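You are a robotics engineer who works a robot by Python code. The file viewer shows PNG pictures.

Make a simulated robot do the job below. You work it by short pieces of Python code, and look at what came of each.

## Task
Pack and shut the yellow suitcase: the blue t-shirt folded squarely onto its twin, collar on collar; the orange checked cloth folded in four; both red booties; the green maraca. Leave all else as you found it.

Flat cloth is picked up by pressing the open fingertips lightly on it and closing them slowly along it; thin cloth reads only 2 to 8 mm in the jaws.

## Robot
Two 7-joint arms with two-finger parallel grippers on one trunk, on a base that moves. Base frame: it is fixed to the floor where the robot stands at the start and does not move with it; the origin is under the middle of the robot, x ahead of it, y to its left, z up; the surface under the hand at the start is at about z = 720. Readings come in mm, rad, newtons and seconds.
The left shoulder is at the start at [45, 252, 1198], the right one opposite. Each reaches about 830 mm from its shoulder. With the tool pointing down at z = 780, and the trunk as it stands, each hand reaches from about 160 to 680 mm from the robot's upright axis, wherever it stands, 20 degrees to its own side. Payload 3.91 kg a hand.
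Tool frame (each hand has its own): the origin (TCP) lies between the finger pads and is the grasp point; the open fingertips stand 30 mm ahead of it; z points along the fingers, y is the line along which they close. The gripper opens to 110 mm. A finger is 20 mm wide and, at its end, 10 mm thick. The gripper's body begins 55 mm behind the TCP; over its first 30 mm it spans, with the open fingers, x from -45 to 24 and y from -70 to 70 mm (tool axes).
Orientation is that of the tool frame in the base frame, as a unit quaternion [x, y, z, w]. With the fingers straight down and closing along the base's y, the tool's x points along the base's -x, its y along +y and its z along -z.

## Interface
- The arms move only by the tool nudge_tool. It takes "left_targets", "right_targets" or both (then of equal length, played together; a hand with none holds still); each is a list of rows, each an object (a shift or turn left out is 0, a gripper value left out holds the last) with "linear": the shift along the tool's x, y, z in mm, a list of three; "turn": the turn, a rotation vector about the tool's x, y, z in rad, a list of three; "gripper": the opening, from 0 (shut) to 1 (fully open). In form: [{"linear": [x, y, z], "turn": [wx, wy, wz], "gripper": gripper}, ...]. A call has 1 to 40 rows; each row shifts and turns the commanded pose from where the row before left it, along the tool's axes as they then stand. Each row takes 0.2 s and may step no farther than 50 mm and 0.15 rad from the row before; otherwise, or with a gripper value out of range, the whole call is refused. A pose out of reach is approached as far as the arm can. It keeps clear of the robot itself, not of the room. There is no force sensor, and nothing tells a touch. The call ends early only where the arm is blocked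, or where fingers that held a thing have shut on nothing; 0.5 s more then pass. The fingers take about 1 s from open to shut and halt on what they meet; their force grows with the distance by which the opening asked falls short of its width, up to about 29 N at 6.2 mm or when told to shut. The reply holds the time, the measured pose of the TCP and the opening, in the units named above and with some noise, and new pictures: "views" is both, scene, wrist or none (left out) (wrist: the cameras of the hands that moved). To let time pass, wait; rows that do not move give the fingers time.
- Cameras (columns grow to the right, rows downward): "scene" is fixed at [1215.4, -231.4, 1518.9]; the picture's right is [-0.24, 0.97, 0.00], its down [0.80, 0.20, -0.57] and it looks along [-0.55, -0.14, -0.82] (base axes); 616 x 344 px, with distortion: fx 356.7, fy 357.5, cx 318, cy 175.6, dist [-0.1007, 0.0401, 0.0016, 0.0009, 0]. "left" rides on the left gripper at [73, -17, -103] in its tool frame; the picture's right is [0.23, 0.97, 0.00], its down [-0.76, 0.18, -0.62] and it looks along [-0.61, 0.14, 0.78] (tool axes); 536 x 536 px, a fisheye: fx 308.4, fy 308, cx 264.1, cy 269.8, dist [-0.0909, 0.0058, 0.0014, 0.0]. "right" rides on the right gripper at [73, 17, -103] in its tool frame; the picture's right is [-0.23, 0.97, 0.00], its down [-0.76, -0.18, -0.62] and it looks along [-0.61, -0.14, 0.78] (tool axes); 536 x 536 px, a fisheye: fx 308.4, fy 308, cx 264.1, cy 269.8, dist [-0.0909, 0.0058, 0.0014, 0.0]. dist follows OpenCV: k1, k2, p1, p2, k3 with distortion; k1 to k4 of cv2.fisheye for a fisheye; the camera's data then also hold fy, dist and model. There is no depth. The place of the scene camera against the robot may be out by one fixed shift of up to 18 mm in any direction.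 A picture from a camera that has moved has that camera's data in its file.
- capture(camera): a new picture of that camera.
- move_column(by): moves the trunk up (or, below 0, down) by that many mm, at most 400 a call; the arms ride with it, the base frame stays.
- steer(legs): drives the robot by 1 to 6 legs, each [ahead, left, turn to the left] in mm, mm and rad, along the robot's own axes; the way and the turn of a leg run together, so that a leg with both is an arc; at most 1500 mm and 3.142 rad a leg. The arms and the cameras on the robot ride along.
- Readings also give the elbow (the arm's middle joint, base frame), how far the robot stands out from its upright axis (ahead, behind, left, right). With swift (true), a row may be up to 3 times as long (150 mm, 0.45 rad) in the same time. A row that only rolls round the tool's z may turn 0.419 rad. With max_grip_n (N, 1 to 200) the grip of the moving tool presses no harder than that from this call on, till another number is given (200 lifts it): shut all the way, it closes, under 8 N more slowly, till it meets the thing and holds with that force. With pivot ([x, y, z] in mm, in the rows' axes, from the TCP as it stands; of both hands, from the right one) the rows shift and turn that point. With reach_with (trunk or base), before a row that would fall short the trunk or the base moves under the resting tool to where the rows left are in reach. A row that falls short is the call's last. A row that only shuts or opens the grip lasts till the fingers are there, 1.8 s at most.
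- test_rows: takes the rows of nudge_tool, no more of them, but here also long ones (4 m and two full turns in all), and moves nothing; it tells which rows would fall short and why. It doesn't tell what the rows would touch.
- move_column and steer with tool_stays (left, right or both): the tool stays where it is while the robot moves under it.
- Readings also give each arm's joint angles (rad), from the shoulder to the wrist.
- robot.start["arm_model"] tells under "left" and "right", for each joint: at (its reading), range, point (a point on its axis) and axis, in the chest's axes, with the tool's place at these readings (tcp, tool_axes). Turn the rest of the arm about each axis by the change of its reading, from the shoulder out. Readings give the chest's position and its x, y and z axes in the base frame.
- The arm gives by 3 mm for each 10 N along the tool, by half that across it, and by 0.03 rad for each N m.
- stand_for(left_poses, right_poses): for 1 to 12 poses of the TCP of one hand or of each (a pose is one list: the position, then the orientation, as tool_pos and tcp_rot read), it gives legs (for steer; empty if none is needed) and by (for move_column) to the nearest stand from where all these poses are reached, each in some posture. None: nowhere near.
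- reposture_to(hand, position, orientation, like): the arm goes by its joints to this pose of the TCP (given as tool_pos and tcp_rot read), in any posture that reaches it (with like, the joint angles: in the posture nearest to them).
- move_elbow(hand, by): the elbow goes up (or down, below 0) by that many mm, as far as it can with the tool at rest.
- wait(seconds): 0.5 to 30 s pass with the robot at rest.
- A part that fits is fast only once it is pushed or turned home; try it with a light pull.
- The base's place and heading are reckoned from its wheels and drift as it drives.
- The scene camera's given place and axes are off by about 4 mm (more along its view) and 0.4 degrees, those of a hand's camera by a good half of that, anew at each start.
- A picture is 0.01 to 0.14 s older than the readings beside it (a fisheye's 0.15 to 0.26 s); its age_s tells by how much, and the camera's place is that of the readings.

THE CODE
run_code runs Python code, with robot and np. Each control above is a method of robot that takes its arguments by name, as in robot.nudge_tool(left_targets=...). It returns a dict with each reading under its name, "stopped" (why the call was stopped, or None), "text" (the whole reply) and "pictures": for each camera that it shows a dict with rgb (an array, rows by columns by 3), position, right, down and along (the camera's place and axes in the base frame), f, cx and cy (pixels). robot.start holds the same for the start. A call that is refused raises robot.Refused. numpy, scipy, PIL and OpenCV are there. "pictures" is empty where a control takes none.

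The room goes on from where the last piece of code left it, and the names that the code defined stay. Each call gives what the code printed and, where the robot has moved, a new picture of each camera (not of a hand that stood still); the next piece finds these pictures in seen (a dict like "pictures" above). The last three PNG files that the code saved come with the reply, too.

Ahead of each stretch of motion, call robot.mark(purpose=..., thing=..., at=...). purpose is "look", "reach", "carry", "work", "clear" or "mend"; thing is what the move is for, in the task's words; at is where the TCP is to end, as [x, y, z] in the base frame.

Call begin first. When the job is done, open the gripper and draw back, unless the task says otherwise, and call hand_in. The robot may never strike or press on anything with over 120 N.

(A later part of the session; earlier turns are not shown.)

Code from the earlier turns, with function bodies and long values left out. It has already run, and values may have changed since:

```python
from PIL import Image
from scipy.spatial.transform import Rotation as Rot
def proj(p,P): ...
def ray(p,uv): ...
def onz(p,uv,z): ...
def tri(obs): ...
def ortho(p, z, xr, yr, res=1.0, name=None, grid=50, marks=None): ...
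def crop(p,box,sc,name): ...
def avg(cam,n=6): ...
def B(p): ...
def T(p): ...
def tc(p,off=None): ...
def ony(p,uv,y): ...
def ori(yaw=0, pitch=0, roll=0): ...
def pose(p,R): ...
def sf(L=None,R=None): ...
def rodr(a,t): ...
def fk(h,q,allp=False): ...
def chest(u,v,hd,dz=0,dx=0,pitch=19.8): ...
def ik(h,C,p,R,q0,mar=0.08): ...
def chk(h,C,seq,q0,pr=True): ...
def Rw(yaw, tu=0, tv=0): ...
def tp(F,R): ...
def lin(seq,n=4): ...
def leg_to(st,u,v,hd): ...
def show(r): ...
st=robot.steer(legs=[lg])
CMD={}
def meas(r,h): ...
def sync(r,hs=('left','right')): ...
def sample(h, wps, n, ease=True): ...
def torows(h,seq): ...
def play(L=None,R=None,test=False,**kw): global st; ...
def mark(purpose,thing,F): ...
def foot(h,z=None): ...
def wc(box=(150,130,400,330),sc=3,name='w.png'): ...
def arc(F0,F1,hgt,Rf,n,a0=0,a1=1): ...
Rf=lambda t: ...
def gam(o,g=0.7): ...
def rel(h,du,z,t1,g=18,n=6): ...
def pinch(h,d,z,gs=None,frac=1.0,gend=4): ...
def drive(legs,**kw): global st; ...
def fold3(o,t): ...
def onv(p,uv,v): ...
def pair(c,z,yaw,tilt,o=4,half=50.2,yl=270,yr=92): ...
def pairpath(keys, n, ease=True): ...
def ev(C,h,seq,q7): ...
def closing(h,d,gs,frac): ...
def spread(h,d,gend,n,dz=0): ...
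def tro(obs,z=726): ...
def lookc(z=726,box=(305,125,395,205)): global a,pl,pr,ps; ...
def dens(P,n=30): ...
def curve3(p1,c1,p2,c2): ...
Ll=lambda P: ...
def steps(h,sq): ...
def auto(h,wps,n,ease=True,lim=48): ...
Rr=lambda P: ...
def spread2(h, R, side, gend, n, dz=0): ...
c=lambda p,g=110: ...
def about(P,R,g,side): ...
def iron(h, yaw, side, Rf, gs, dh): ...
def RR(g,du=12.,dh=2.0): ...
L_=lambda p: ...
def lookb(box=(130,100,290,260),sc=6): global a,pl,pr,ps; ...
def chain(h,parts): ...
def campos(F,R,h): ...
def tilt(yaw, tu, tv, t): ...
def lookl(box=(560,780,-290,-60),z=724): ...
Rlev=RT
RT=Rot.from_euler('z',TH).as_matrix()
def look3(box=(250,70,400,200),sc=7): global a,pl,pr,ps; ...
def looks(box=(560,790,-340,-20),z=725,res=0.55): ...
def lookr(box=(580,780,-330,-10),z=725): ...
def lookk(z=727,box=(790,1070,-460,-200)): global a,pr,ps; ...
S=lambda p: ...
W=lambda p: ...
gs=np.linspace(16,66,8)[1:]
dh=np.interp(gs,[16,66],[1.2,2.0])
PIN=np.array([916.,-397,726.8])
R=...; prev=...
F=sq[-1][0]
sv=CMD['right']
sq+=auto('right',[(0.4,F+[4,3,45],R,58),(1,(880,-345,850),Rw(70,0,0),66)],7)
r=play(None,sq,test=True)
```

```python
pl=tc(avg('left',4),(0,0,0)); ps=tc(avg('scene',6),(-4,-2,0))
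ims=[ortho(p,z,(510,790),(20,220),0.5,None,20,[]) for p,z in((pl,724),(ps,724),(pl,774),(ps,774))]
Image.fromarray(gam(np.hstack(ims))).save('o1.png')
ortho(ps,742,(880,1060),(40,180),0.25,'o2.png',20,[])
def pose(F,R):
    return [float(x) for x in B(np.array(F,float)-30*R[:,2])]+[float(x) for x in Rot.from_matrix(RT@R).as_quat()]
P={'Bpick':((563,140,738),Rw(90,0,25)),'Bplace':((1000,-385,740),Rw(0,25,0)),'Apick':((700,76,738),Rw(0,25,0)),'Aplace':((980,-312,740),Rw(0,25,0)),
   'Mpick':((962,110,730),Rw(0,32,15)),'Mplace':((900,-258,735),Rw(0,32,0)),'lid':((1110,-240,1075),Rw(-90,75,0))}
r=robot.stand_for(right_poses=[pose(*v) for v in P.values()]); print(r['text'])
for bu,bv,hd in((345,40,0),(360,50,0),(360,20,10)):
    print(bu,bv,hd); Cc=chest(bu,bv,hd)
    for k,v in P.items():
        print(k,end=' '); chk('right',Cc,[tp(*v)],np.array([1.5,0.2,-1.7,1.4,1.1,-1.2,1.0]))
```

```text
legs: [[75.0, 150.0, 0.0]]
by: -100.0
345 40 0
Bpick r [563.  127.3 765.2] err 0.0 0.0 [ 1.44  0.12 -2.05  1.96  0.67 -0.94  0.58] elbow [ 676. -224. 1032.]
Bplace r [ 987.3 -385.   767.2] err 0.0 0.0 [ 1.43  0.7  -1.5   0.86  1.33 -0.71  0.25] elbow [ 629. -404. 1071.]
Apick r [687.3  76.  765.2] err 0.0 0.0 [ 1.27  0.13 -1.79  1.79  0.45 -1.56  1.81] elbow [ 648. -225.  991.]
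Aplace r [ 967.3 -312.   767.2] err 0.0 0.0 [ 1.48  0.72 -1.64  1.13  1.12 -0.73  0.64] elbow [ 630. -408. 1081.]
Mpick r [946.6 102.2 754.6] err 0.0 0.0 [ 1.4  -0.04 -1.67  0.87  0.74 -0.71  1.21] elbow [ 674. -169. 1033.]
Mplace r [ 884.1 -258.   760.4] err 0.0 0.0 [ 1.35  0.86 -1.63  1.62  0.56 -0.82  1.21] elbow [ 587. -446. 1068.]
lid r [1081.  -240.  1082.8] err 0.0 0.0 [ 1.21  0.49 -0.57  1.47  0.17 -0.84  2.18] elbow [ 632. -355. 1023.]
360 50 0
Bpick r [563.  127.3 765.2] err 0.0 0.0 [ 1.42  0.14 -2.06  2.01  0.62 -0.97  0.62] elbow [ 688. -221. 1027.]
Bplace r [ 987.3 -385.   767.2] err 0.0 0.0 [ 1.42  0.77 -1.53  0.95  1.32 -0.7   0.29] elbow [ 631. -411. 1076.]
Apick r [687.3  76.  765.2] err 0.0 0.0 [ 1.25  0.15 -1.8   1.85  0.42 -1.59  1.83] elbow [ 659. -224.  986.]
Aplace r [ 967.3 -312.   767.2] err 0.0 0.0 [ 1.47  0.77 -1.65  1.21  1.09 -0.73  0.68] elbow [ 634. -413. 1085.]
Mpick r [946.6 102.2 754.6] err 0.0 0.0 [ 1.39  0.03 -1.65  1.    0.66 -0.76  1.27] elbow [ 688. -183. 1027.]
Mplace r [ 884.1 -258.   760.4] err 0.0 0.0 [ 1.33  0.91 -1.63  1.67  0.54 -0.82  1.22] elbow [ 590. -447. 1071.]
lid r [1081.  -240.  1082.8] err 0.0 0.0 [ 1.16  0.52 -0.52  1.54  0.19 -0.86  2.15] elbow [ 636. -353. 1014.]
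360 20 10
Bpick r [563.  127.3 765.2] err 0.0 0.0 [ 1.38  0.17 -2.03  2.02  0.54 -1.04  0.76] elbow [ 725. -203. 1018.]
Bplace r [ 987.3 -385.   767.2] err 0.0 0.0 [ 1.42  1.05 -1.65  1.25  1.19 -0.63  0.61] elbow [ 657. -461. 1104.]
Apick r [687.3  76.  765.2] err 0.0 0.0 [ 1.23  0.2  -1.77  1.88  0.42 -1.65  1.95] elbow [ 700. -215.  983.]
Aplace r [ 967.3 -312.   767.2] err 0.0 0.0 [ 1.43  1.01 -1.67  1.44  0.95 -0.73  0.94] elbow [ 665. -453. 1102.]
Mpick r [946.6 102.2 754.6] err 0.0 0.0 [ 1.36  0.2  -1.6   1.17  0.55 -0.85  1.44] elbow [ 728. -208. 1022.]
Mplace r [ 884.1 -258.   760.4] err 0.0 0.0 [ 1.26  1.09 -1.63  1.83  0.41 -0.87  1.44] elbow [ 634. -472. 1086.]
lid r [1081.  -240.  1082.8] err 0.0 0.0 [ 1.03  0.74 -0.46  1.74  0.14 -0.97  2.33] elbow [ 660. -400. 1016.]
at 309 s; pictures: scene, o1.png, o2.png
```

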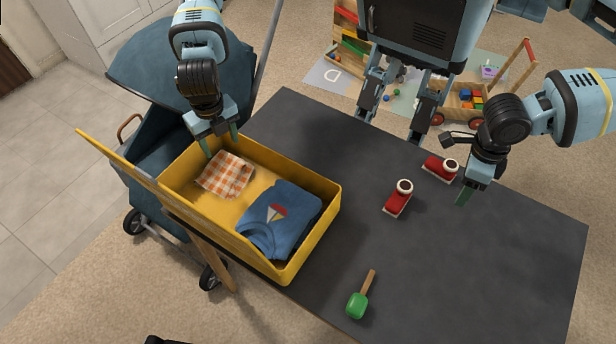

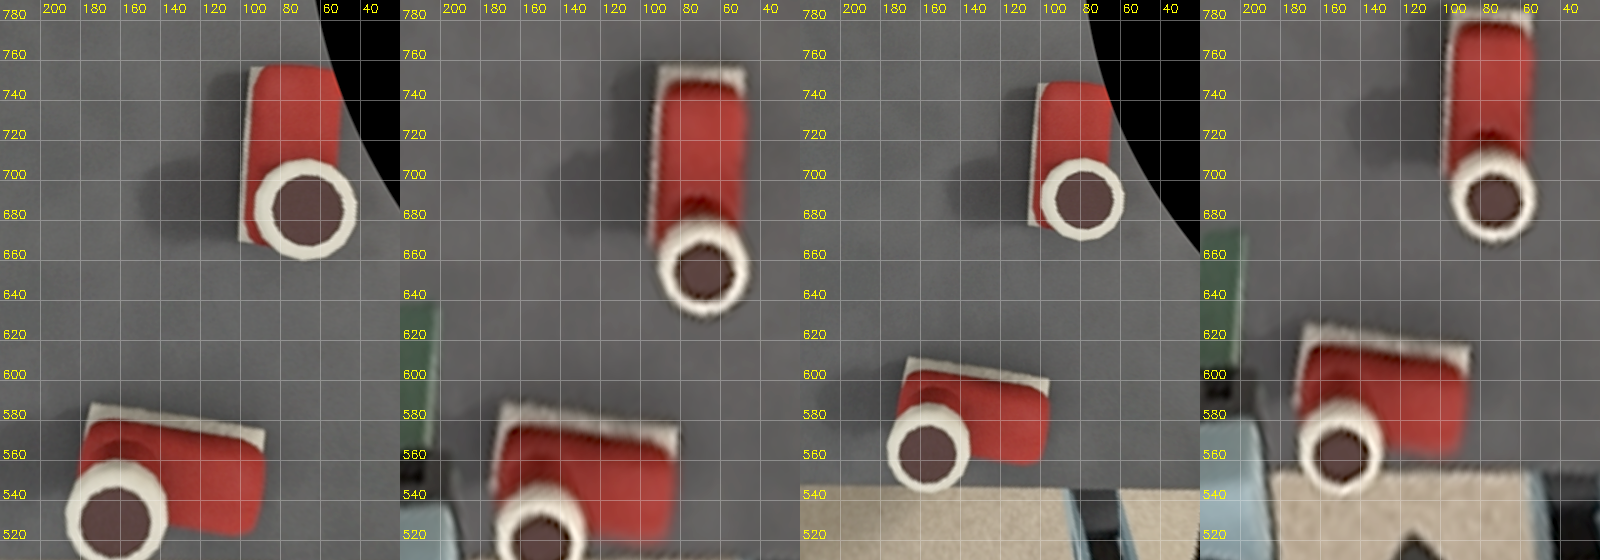

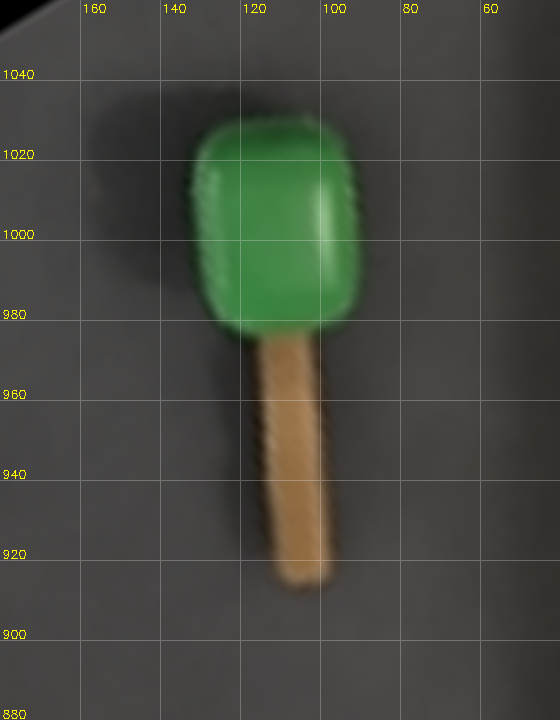

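```python
Rz=lambda d:Rot.from_euler('z',d,degrees=True).as_matrix()
RB=Rz(82)@Rw(0,25,0); RA=Rz(-3.5)@Rw(0,25,0); RM=Rz(4)@Rw(0,33,12)
P={'Bpick':((561.6,144.3,730),RB),'Bplace':((1006,-356,733),Rw(0,25,0)),'Apick':((717,75,730),RA),'Aplace':((998,-280,733),Rw(0,25,0)),
   'Mpick':((968,108,729),RM),'Mplace':((885,-258,733),Rw(0,33,0)),'lid':((1125,-240,1075),Rw(-90,75,0))}
for bu,bv,hd in((335,50,0),):
    print(bu,bv,hd); Cc=chest(bu,bv,hd)
    for k,v in P.items():
        print(k,end=' '); chk('right',Cc,[tp(*v)],np.array([1.5,0.2,-1.7,1.4,1.1,-1.2,1.0]))
leg=leg_to(st,338,50,0); print(leg)
mark('reach','red bootie',(561.6,144.3,730))
r=drive([leg]); sync(st)
```

```text
335 50 0
Bpick r [559.8 131.7 757.2] err 0.0 0.0 [ 1.39  0.14 -2.03  1.96  0.58 -0.99  0.71] elbow [ 658. -223. 1019.]
Bplace r [ 993.3 -356.   760.2] err 0.0 0.0 [ 1.43  0.61 -1.48  0.74  1.34 -0.71  0.2 ] elbow [ 634. -367. 1063.]
Apick r [704.3  75.8 757.2] err 0.0 0.0 [ 1.28  0.14 -1.77  1.73  0.46 -1.51  1.81] elbow [ 641. -221.  995.]
Aplace r [ 985.3 -280.   760.2] err 0.0 0.0 [ 1.47  0.59 -1.61  0.95  1.17 -0.73  0.56] elbow [ 641. -361. 1070.]
Mpick r [952.5 100.7 753.6] err 0.0 0.0 [ 1.42 -0.06 -1.69  0.79  0.81 -0.67  1.09] elbow [ 666. -154. 1038.]
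Mplace r [ 868.7 -258.   758.2] err 0.0 0.0 [ 1.33  0.89 -1.62  1.63  0.52 -0.8   1.22] elbow [ 568. -442. 1068.]
lid r [1096.  -240.  1082.8] err 0.0 0.0 [ 1.29  0.48 -0.61  1.33  0.21 -0.76  2.16] elbow [ 636. -340. 1039.]
[39.15194973269624, 151.70130479445646, 0.0010000000000000009]
stopped: None t 311.0
left tip [739.7 355.2 858.7] open 60.6 z [ 0.09 -0.   -1.  ] q [ 1.96  1.1  -2.02  2.13 -1.86  1.17 -0.4 ] elb [ 554.  588. 1191.]
right tip [ 921.6 -189.2  848.7] open 64.4 z [-0. -0. -1.] q [ 1.67  0.59 -1.55  1.26  1.41 -1.4  -0.54] elb [ 671. -358. 1126.]
base [336.7  50.2] 0.4 chest [ 364.    51.6 1203.8] [640.0, 280.0, 610.0, 480.0]
   left meas-cmd [ 4.2  0.1 -1.3]
   right meas-cmd [ 1.8 -0.8 -1.3]
at 311 s; pictures: scene, right, left
```

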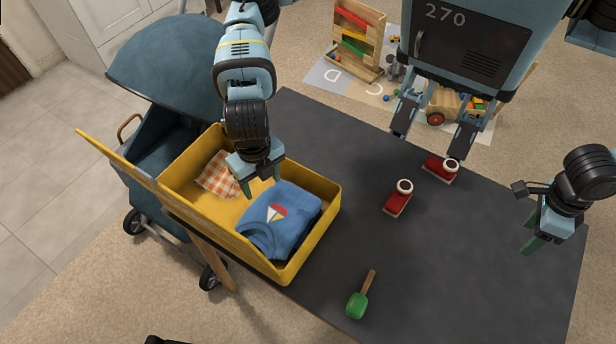

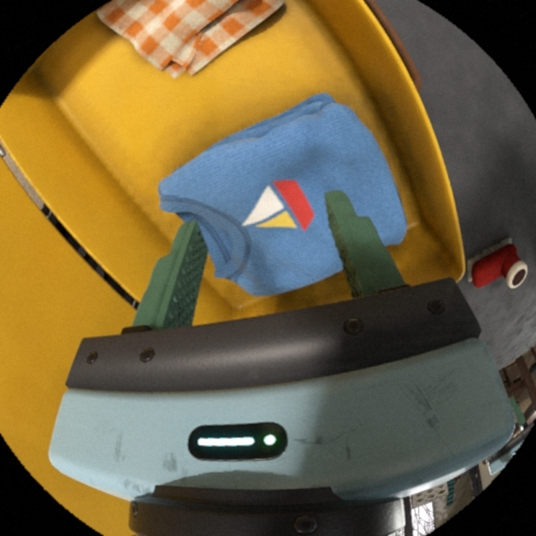

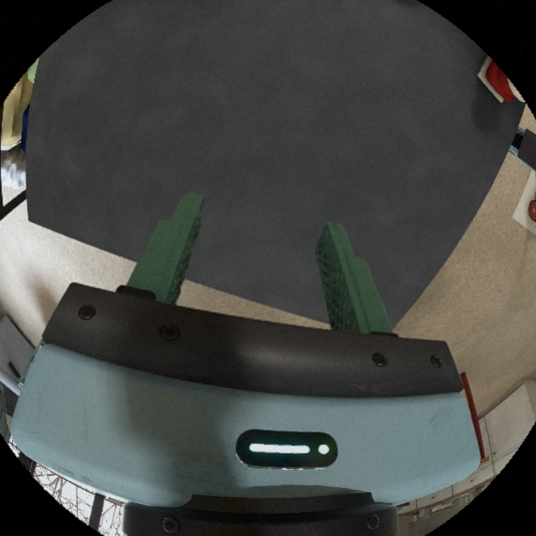

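```python
FB=np.array([561.6,144.3,730]); H=FB-70*RB[:,2]
sq=auto('right',[(0.3,(800,-90,868),Rw(74,6,8),66),(0.72,(610,75,850),Rw(80,4,22),70),(1,H,RB,70)],14)
s_all=chain('right',[([(0.3,(800,-90,868),Rw(74,6,8),66),(0.72,(610,75,850),Rw(80,4,22),70),(1,H,RB,70)],14),([(1,FB,RB,None)],5)])
r=play(None,s_all,test=True)
if 'every row' in r['text']:
    play(None,sq)
    pr=tc(avg('right',3),(0,0,0))
    mk=[]; 
    for s_ in(-1,1):
        for dx in(-10,10): mk.append(FB+RB[:,0]*dx+RB[:,1]*s_*35)
    Image.fromarray(gam(np.hstack([ortho(pr,z,(500,640),(60,200),0.3,None,20,mk) for z in (725,774)]))).save('o1.png')
```

```text
right 24 rows; max step 45.2 mm 0.043 rad
every row is in reach
stopped: None t 315.1
left tip [739.6 355.1 858.8] open 60.6 z [ 0.09 -0.   -1.  ] q [ 1.96  1.1  -2.02  2.13 -1.86  1.17 -0.4 ] elb [ 553.  590. 1191.]
right tip [557.1 115.  794. ] open 70.2 z [ 0.06  0.41 -0.91] q [ 1.25  0.3  -1.77  2.21  0.61 -1.28  0.54] elb [ 637. -270.  989.]
base [336.7  50.4] 0.4 chest [ 364.1   51.4 1203.5] [460.0, 280.0, 610.0, 390.0]
   right meas-cmd [-0.3  0.   0.5] deg [-0.3  0.  -0.1]
at 315 s; pictures: scene, right, o1.png
```

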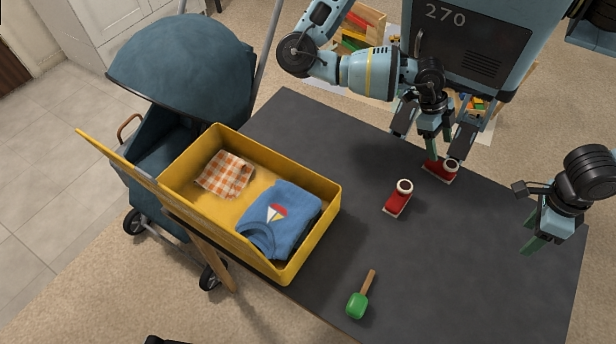

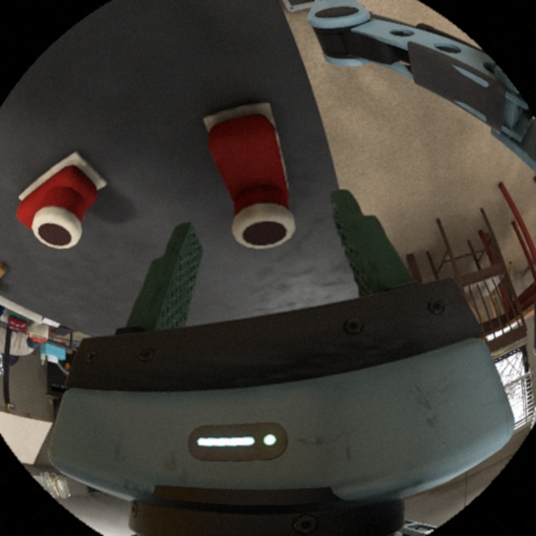

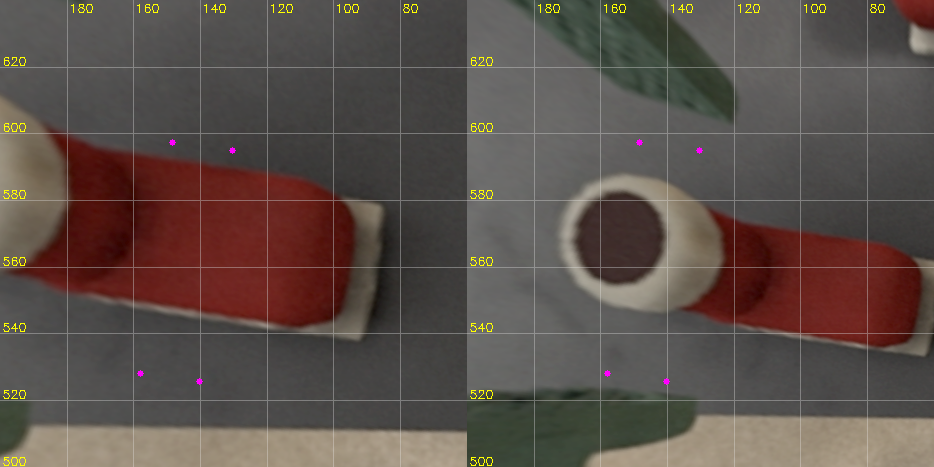

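```python
FB=np.array([566.6,144.5,730])
sq=auto('right',[(0.45,FB-38*RB[:,2],RB,None),(1,FB,RB,None)],6)+[(FB,RB,25)]
play(None,sq,max_grip_n=12)
```

```text
stopped: None t 318.5
left tip [739.7 355.1 858.8] open 60.6 z [ 0.09 -0.   -1.  ] q [ 1.96  1.1  -2.02  2.13 -1.86  1.17 -0.4 ] elb [ 553.  590. 1191.]
right tip [566.4 144.  730.8] open 41.5 z [ 0.06  0.42 -0.9 ] q [ 1.16  0.24 -1.81  1.97  0.53 -1.13  0.47] elb [ 620. -249.  964.]
base [336.7  50.4] 0.4 chest [ 364.1   51.3 1203.5] [460.0, 280.0, 610.0, 360.0]
   right meas-cmd [-0.2 -0.5  0.8] deg [ 0.4 -0.1 -0.1]
at 319 s; pictures: scene, right
```

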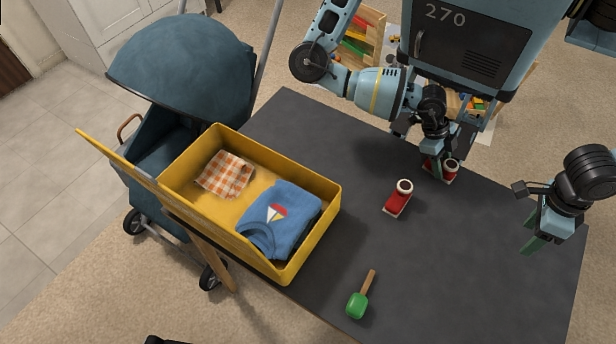

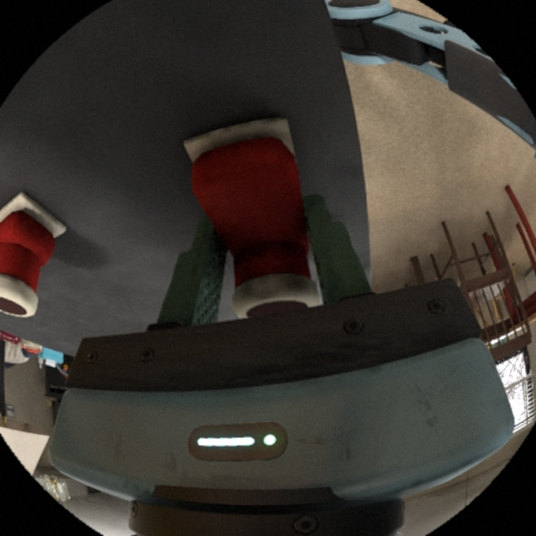

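```python
RP=Rw(0,25,0)
wp=[(0.16,(575,125,815),RB,None),(0.42,(700,-10,872),Rz(55)@RP,None),(0.8,(940,-305,868),Rz(8)@RP,None),(1,(995,-354,805),RP,None)]
sq=auto('right',wp,20)
s_all=chain('right',[(wp,20),([(1,(1010,-356,734),RP,None)],5)])
r=play(None,s_all,test=True)
if 'every row' in r['text']:
    mark('carry','red bootie',(1010,-356,734)); play(None,sq); lookk(726,(800,1100,-470,-190))
```

```text
right 36 rows; max step 47.2 mm 0.089 rad
every row is in reach
stopped: None t 325.2
left tip [739.7 355.1 858.8] open 60.6 z [ 0.09 -0.   -1.  ] q [ 1.96  1.1  -2.02  2.13 -1.86  1.17 -0.4 ] elb [ 553.  590. 1191.]
right tip [ 995.6 -354.4  804.1] open 41.5 z [ 0.42 -0.   -0.91] q [ 1.42  0.8  -1.3   1.12  1.14 -0.93  0.39] elb [ 611. -418. 1083.]
base [336.7  50.4] 0.4 chest [ 364.    51.4 1203.8] [660.0, 280.0, 610.0, 540.0]
   right meas-cmd [ 0.6 -0.4 -0.9] deg [-0.1  0.1 -0.1]
at 325 s; pictures: scene, right, s2.png, w2.png, o1.png
```

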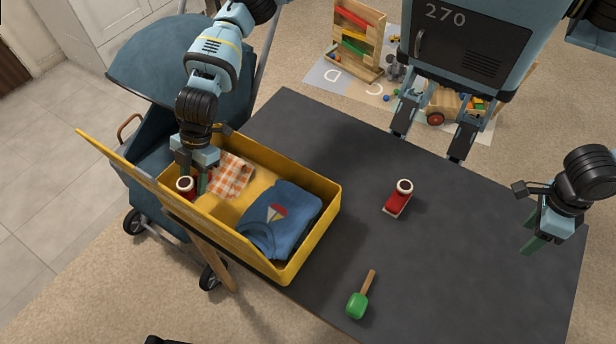

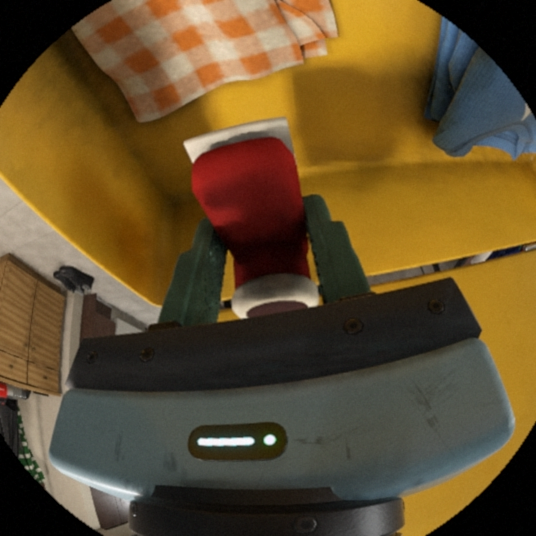

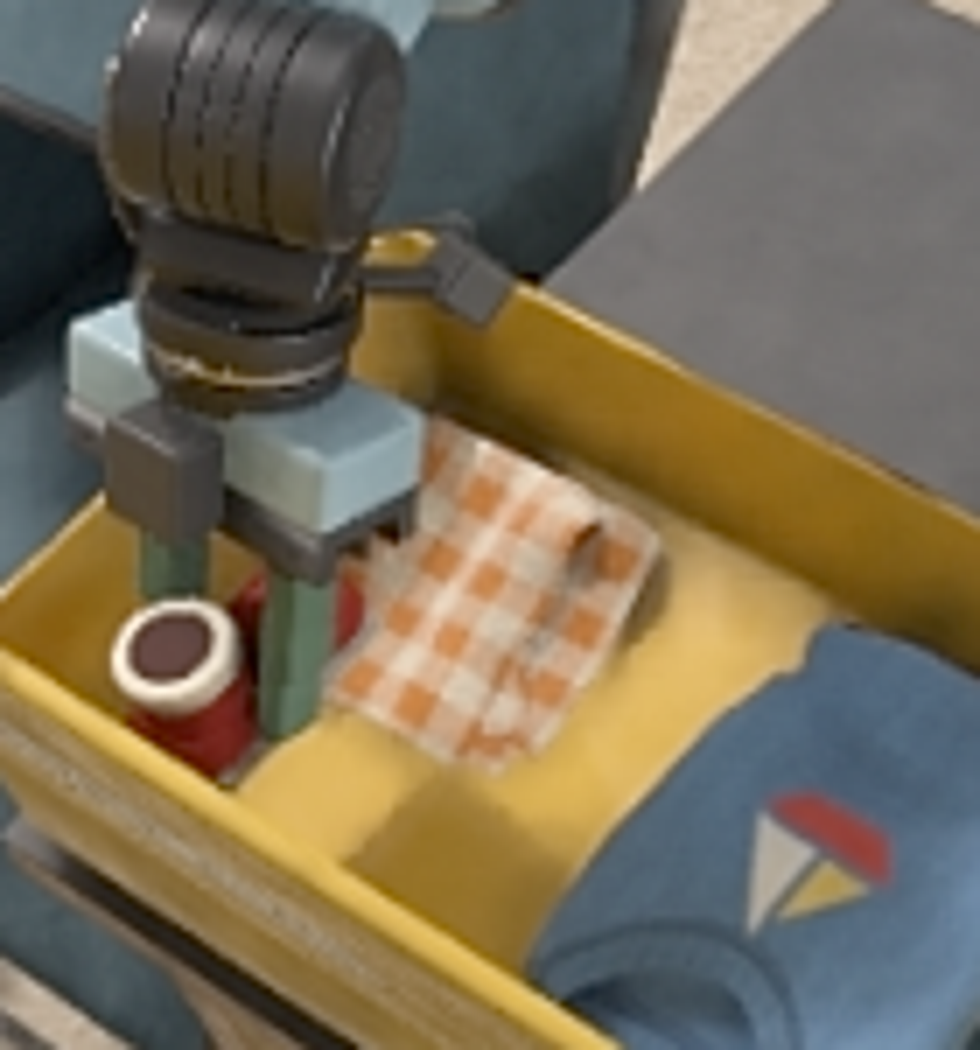

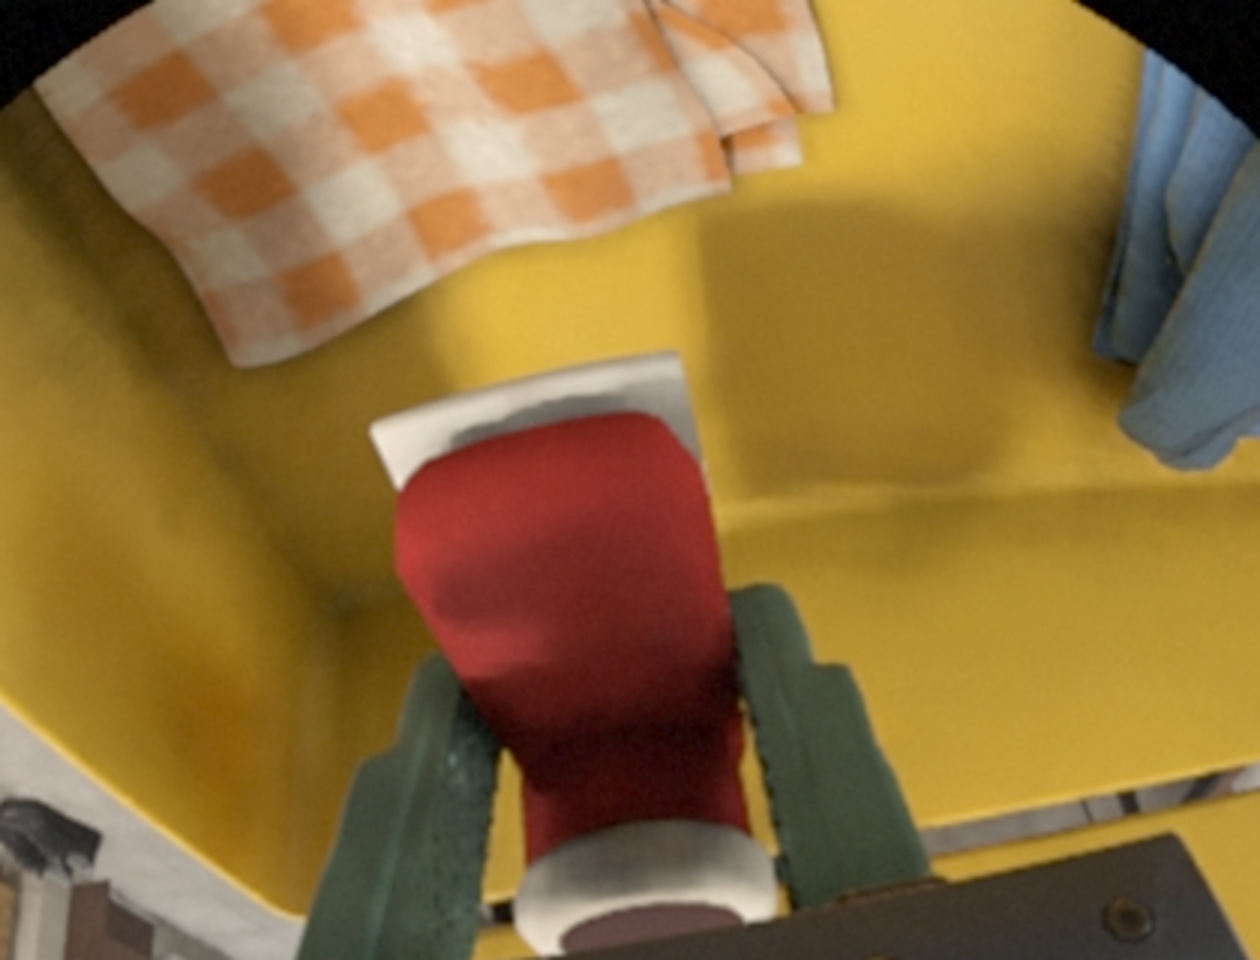

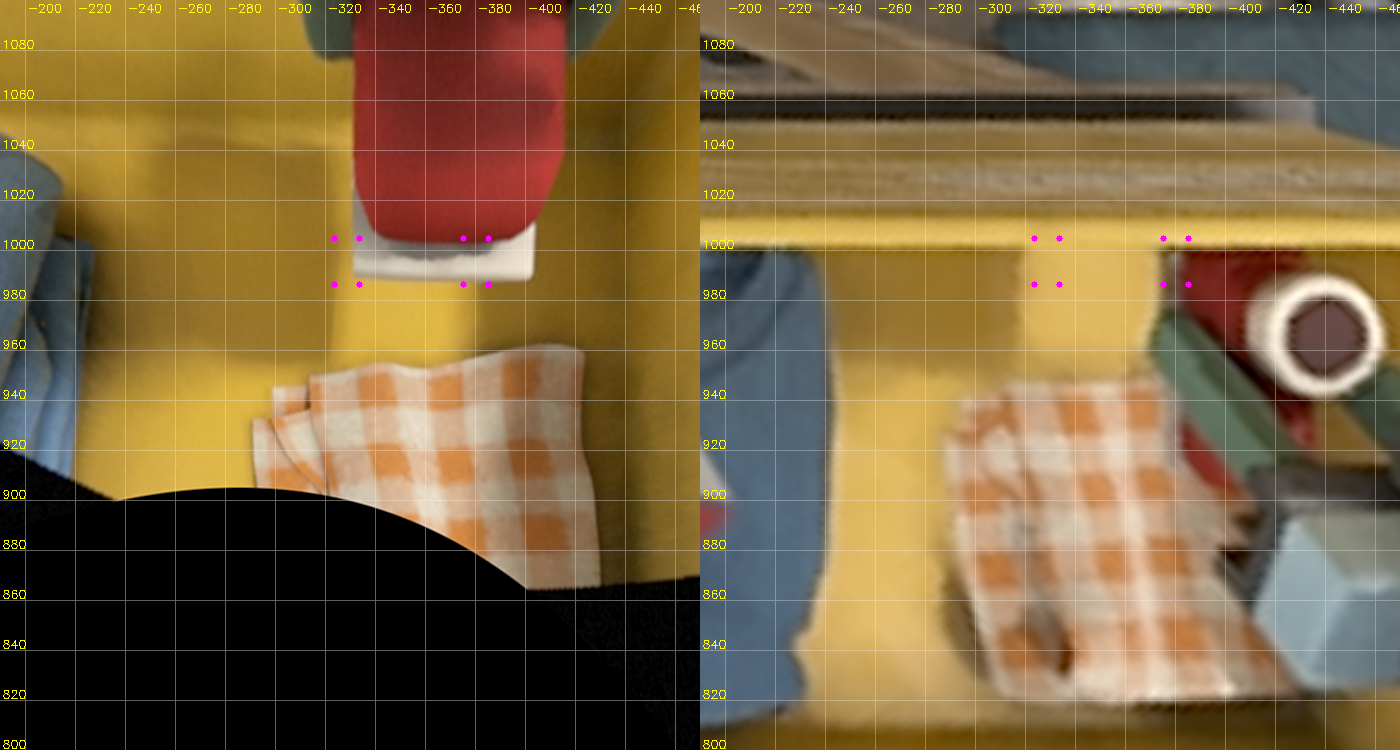

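```python
FP=np.array([1016.,-360,734.8])
sq=auto('right',[(0.4,(1013,-359,778),RP,None),(1,FP,RP,None)],8)+[(FP,RP,None),(FP,RP,62)]
play(None,sq)
FA=np.array([722.,75,730]); HA=FA-70*RA[:,2]
wp=[(0.17,FP-62*RP[:,2],RP,62),(0.36,(945,-320,858),RP,66),(0.78,(745,0,862),RA,70),(1,HA,RA,70)]
sq=auto('right',wp,18)
r=play(None,chain('right',[(wp,18),([(1,FA,RA,None)],5)]),test=True)
if 'every row' in r['text']:
    mark('reach','red bootie',FA); play(None,sq)
    pr=tc(avg('right',3),(0,0,0)); a=avg('scene',4); crop(gam(a['rgb']),(150,110,350,290),5,'s2.png')
    mk=[FA+RA[:,0]*dx+RA[:,1]*s_*35 for s_ in(-1,1) for dx in(-10,10)]
    Image.fromarray(gam(np.hstack([ortho(pr,z,(640,780),(10,150),0.3,None,20,mk) for z in (725,774)]))).save('o1.png')
```

```text
stopped: None t 327.4
left tip [739.7 355.1 858.7] open 60.6 z [ 0.09 -0.   -1.  ] q [ 1.96  1.1  -2.02  2.13 -1.86  1.17 -0.4 ] elb [ 553.  590. 1191.]
right tip [1015.7 -359.5  734. ] open 62.3 z [ 0.42  0.   -0.91] q [ 1.36  0.59 -1.26  0.72  1.22 -0.78  0.14] elb [ 637. -362. 1049.]
base [336.7  50.4] 0.4 chest [ 364.    51.4 1203.8] [690.0, 280.0, 610.0, 490.0]
   right meas-cmd [-0.3  0.5 -0.8] deg [ 0.1  0.2 -0. ]
right 35 rows; max step 46.8 mm 0.006 rad
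every row is in reach
stopped: None t 333.8
left tip [739.7 355.1 858.8] open 60.6 z [ 0.09 -0.   -1.  ] q [ 1.96  1.1  -2.02  2.13 -1.86  1.17 -0.4 ] elb [ 553.  590. 1191.]
right tip [692.5  76.6 793.5] open 68.4 z [ 0.42 -0.02 -0.91] q [ 1.22  0.17 -1.62  1.95  0.44 -1.77  1.77] elb [ 639. -224.  982.]
base [336.7  50.4] 0.4 chest [ 363.9   51.4 1204. ] [460.0, 280.0, 610.0, 340.0]
   right meas-cmd [ 0.1 -0.2  0. ] deg [0.2 0.1 0. ]
at 334 s; pictures: scene, right, s2.png, o1.png
```

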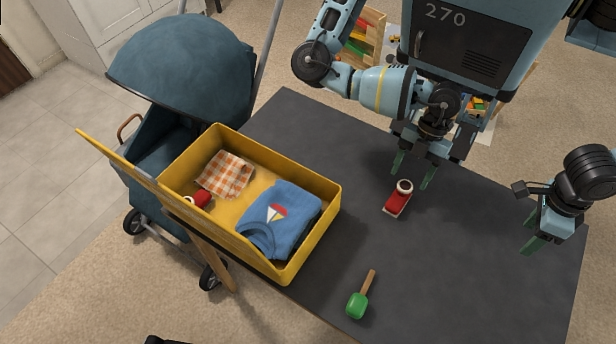

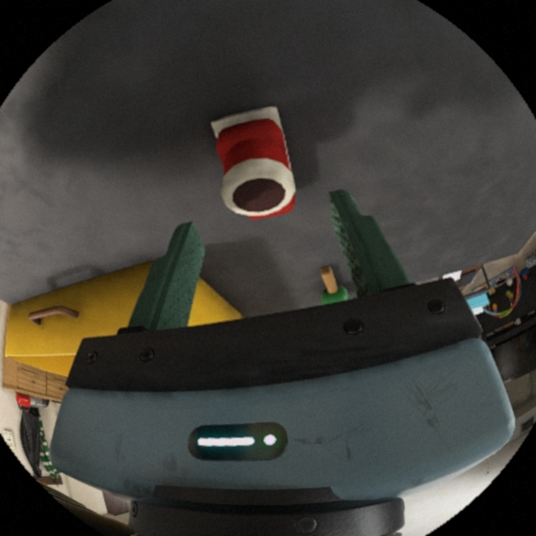

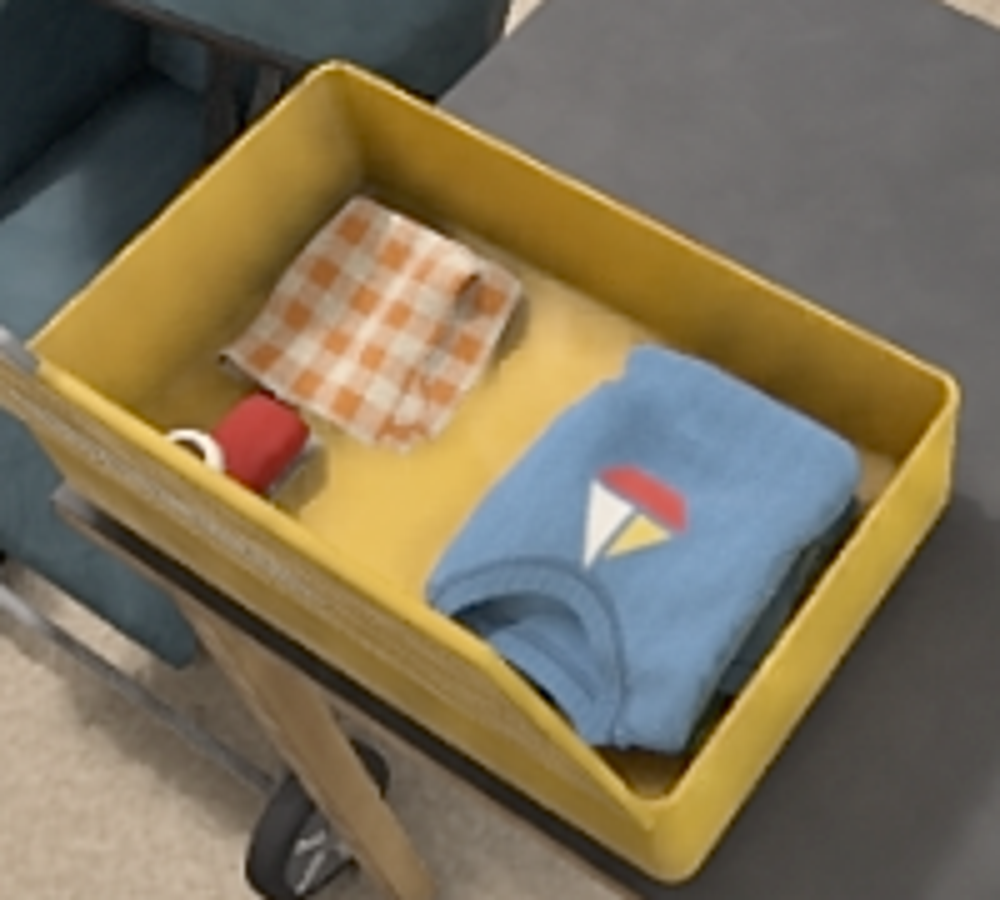

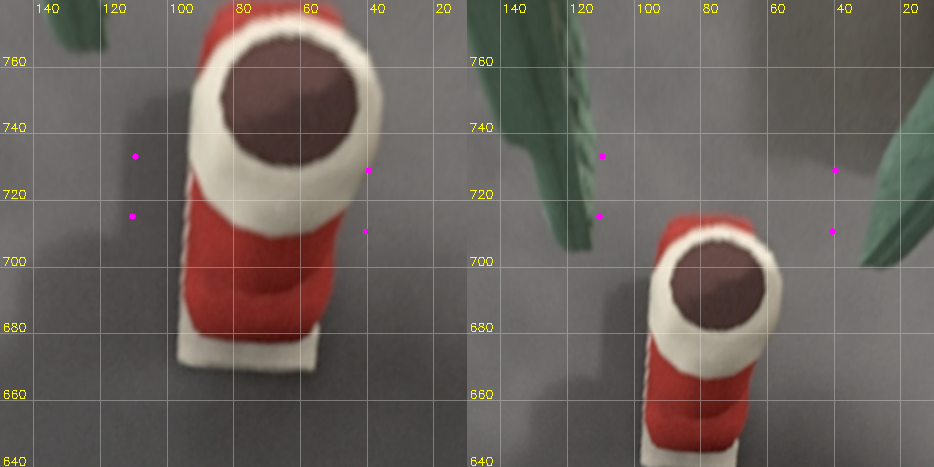

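```python
FA=np.array([719.,73.3,730])
sq=auto('right',[(0.45,FA-38*RA[:,2],RA,None),(1,FA,RA,None)],6)+[(FA,RA,25)]
play(None,sq)
if 36<st['right_opening']<46:
    FP=np.array([1008.,-282,734.8])
    wp=[(0.18,(712,66,820),RA,None),(0.42,(775,-20,870),RA,None),(0.8,(955,-250,866),RP,None),(1,(998,-280,805),RP,None)]
    sq=auto('right',wp,18)
    r=play(None,chain('right',[(wp,18),([(1,FP,RP,None)],5)]),test=True)
    if 'every row' in r['text']:
        mark('carry','red bootie',FP); play(None,sq); lookk(726,(800,1100,-470,-190))
```

```text
stopped: None t 337.1
left tip [739.7 355.1 858.8] open 60.6 z [ 0.09 -0.   -1.  ] q [ 1.96  1.1  -2.02  2.13 -1.86  1.17 -0.4 ] elb [ 553.  590. 1191.]
right tip [718.9  73.4 730.4] open 41.5 z [ 0.42 -0.02 -0.91] q [ 1.18  0.18 -1.67  1.75  0.38 -1.57  1.72] elb [ 628. -228.  970.]
base [336.7  50.4] 0.4 chest [ 363.9   51.4 1204.1] [460.0, 280.0, 610.0, 330.0]
   right meas-cmd [-0.1  0.1  0.4] deg [0.3 0.1 0.1]
right 30 rows; max step 46.8 mm 0.008 rad
every row is in reach
stopped: None t 342.6
left tip [739.7 355.1 858.8] open 60.6 z [ 0.09 -0.   -1.  ] q [ 1.96  1.1  -2.02  2.13 -1.86  1.17 -0.4 ] elb [ 553.  589. 1190.]
right tip [ 998.3 -279.3  804.3] open 41.5 z [ 0.42  0.   -0.91] q [ 1.43  0.71 -1.32  1.21  1.02 -0.99  0.58] elb [ 629. -394. 1075.]
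base [336.7  50.4] 0.4 chest [ 364.3   51.  1202.8] [670.0, 280.0, 610.0, 520.0]
   right meas-cmd [ 0.3  0.7 -0.7] deg [ 0.1  0.2 -0.1]
at 343 s; pictures: scene, right, s2.png, w2.png, o1.png
```

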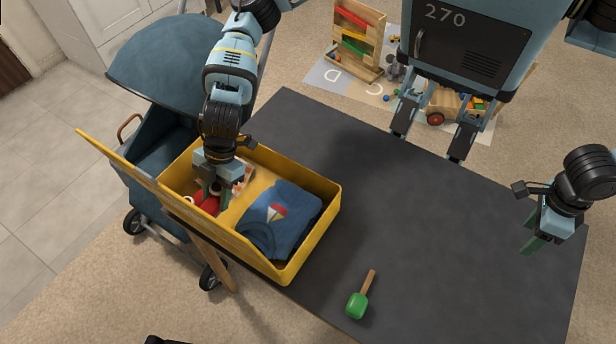

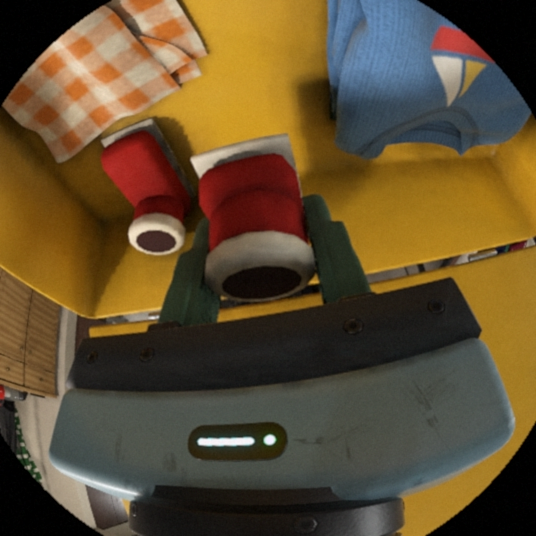

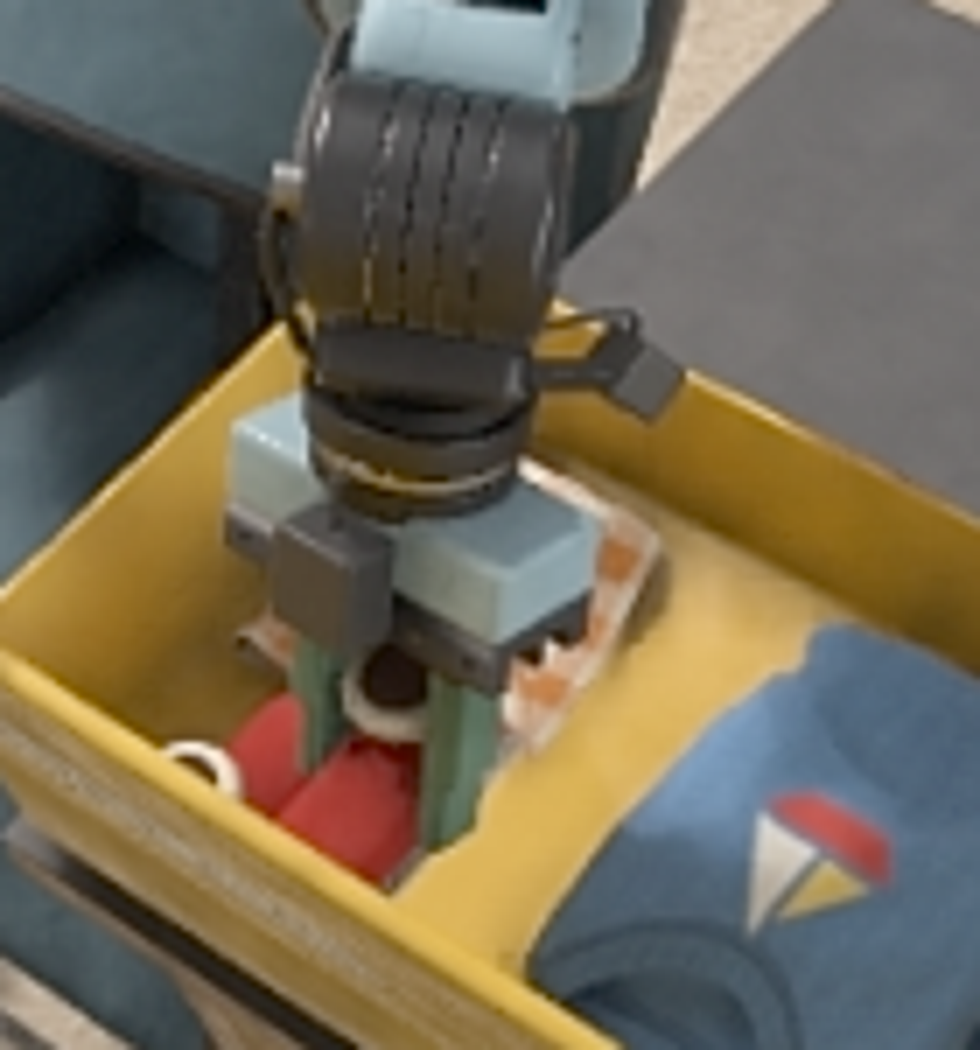

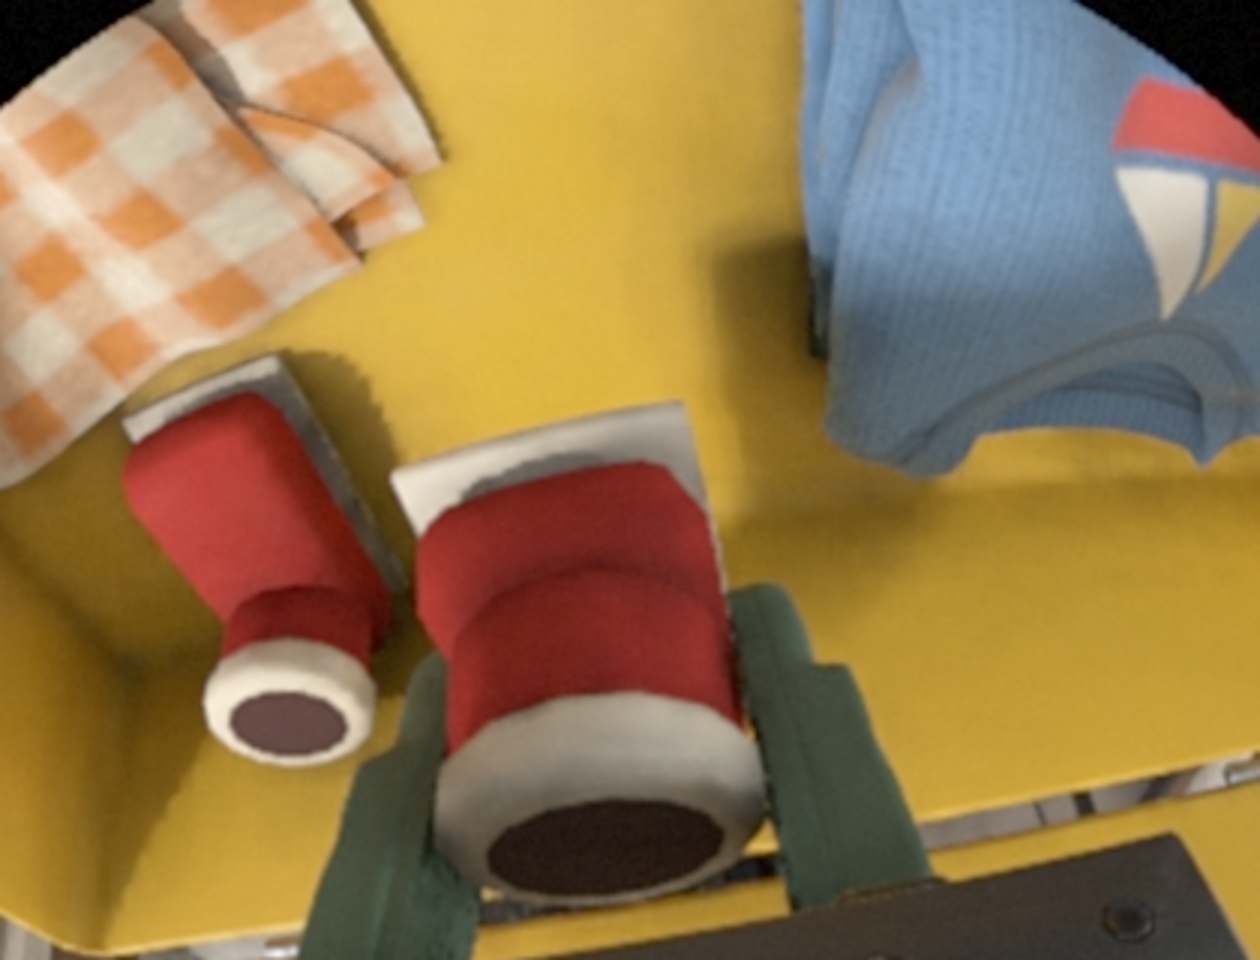

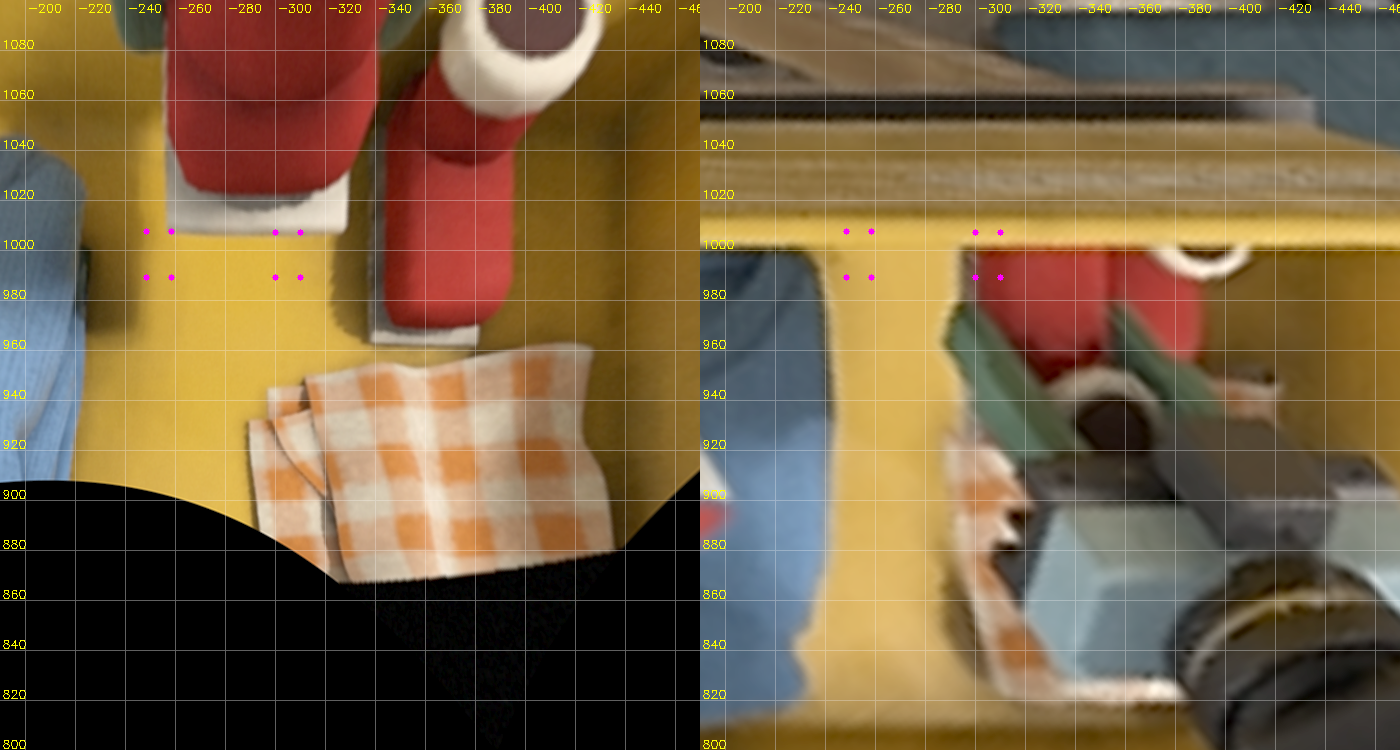

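```python
FP=np.array([1008.,-281,734.8])
sq=auto('right',[(0.4,(1006,-281,778),RP,None),(1,FP,RP,None)],8)+[(FP,RP,None),(FP,RP,56)]
play(None,sq)
RM=Rz(4)@Rw(0,24,10); FM=np.array([968.,108,732]); HM=FM-65*RM[:,2]
wp=[(0.22,FP-70*RP[:,2],RP,56),(0.42,(955,-235,862),RP,48),(0.78,(935,40,860),RM,34),(1,HM,RM,32)]
sq=auto('right',wp,18)
r=play(None,chain('right',[(wp,18),([(1,FM,RM,None)],5)]),test=True)
if 'every row' in r['text']:
    mark('reach','green maraca',FM); play(None,sq)
    pr=tc(avg('right',3),(0,0,0)); a=avg('scene',4); ps=tc(a,(3,-3,0)); crop(gam(a['rgb']),(150,110,400,330),4,'s2.png')
    mk=[FM+RM[:,0]*dx+RM[:,1]*s_*16 for s_ in(-1,1) for dx in(-10,10)]
    Image.fromarray(gam(np.hstack([ortho(p,z,(890,1060),(50,170),0.3,None,20,mk) for p,z in ((pr,732),(pr,742),(ps,742))]))).save('o1.png')
```

```text
stopped: None t 345.0
left tip [739.6 355.1 858.8] open 60.6 z [ 0.09 -0.   -1.  ] q [ 1.96  1.1  -2.02  2.13 -1.86  1.17 -0.4 ] elb [ 553.  589. 1190.]
right tip [1008.4 -280.6  734.8] open 56.5 z [ 0.42  0.   -0.91] q [ 1.35  0.58 -1.31  0.94  1.02 -0.84  0.46] elb [ 638. -358. 1043.]
base [336.7  50.4] 0.4 chest [ 364.3   51.1 1202.8] [680.0, 280.0, 610.0, 480.0]
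   right meas-cmd [ 0.4  0.4 -0. ] deg [0.1 0.2 0.2]
right 31 rows; max step 45.9 mm 0.029 rad
every row is in reach
stopped: None t 350.6
left tip [739.7 355.1 858.8] open 60.6 z [ 0.09 -0.   -1.  ] q [ 1.96  1.1  -2.02  2.13 -1.86  1.17 -0.4 ] elb [ 553.  590. 1191.]
right tip [942.   95.5 790.5] open 32.5 z [ 0.39  0.2  -0.9 ] q [ 1.4   0.08 -1.39  1.12  0.79 -1.08  1.  ] elb [ 677. -196. 1037.]
base [336.7  50.4] 0.4 chest [ 363.7   51.1 1204.2] [620.0, 280.0, 610.0, 320.0]
   right meas-cmd [-0.8  0.6  0.1] deg [-0.1 -0.2  0.3]
at 351 s; pictures: scene, right, s2.png, o1.png
```

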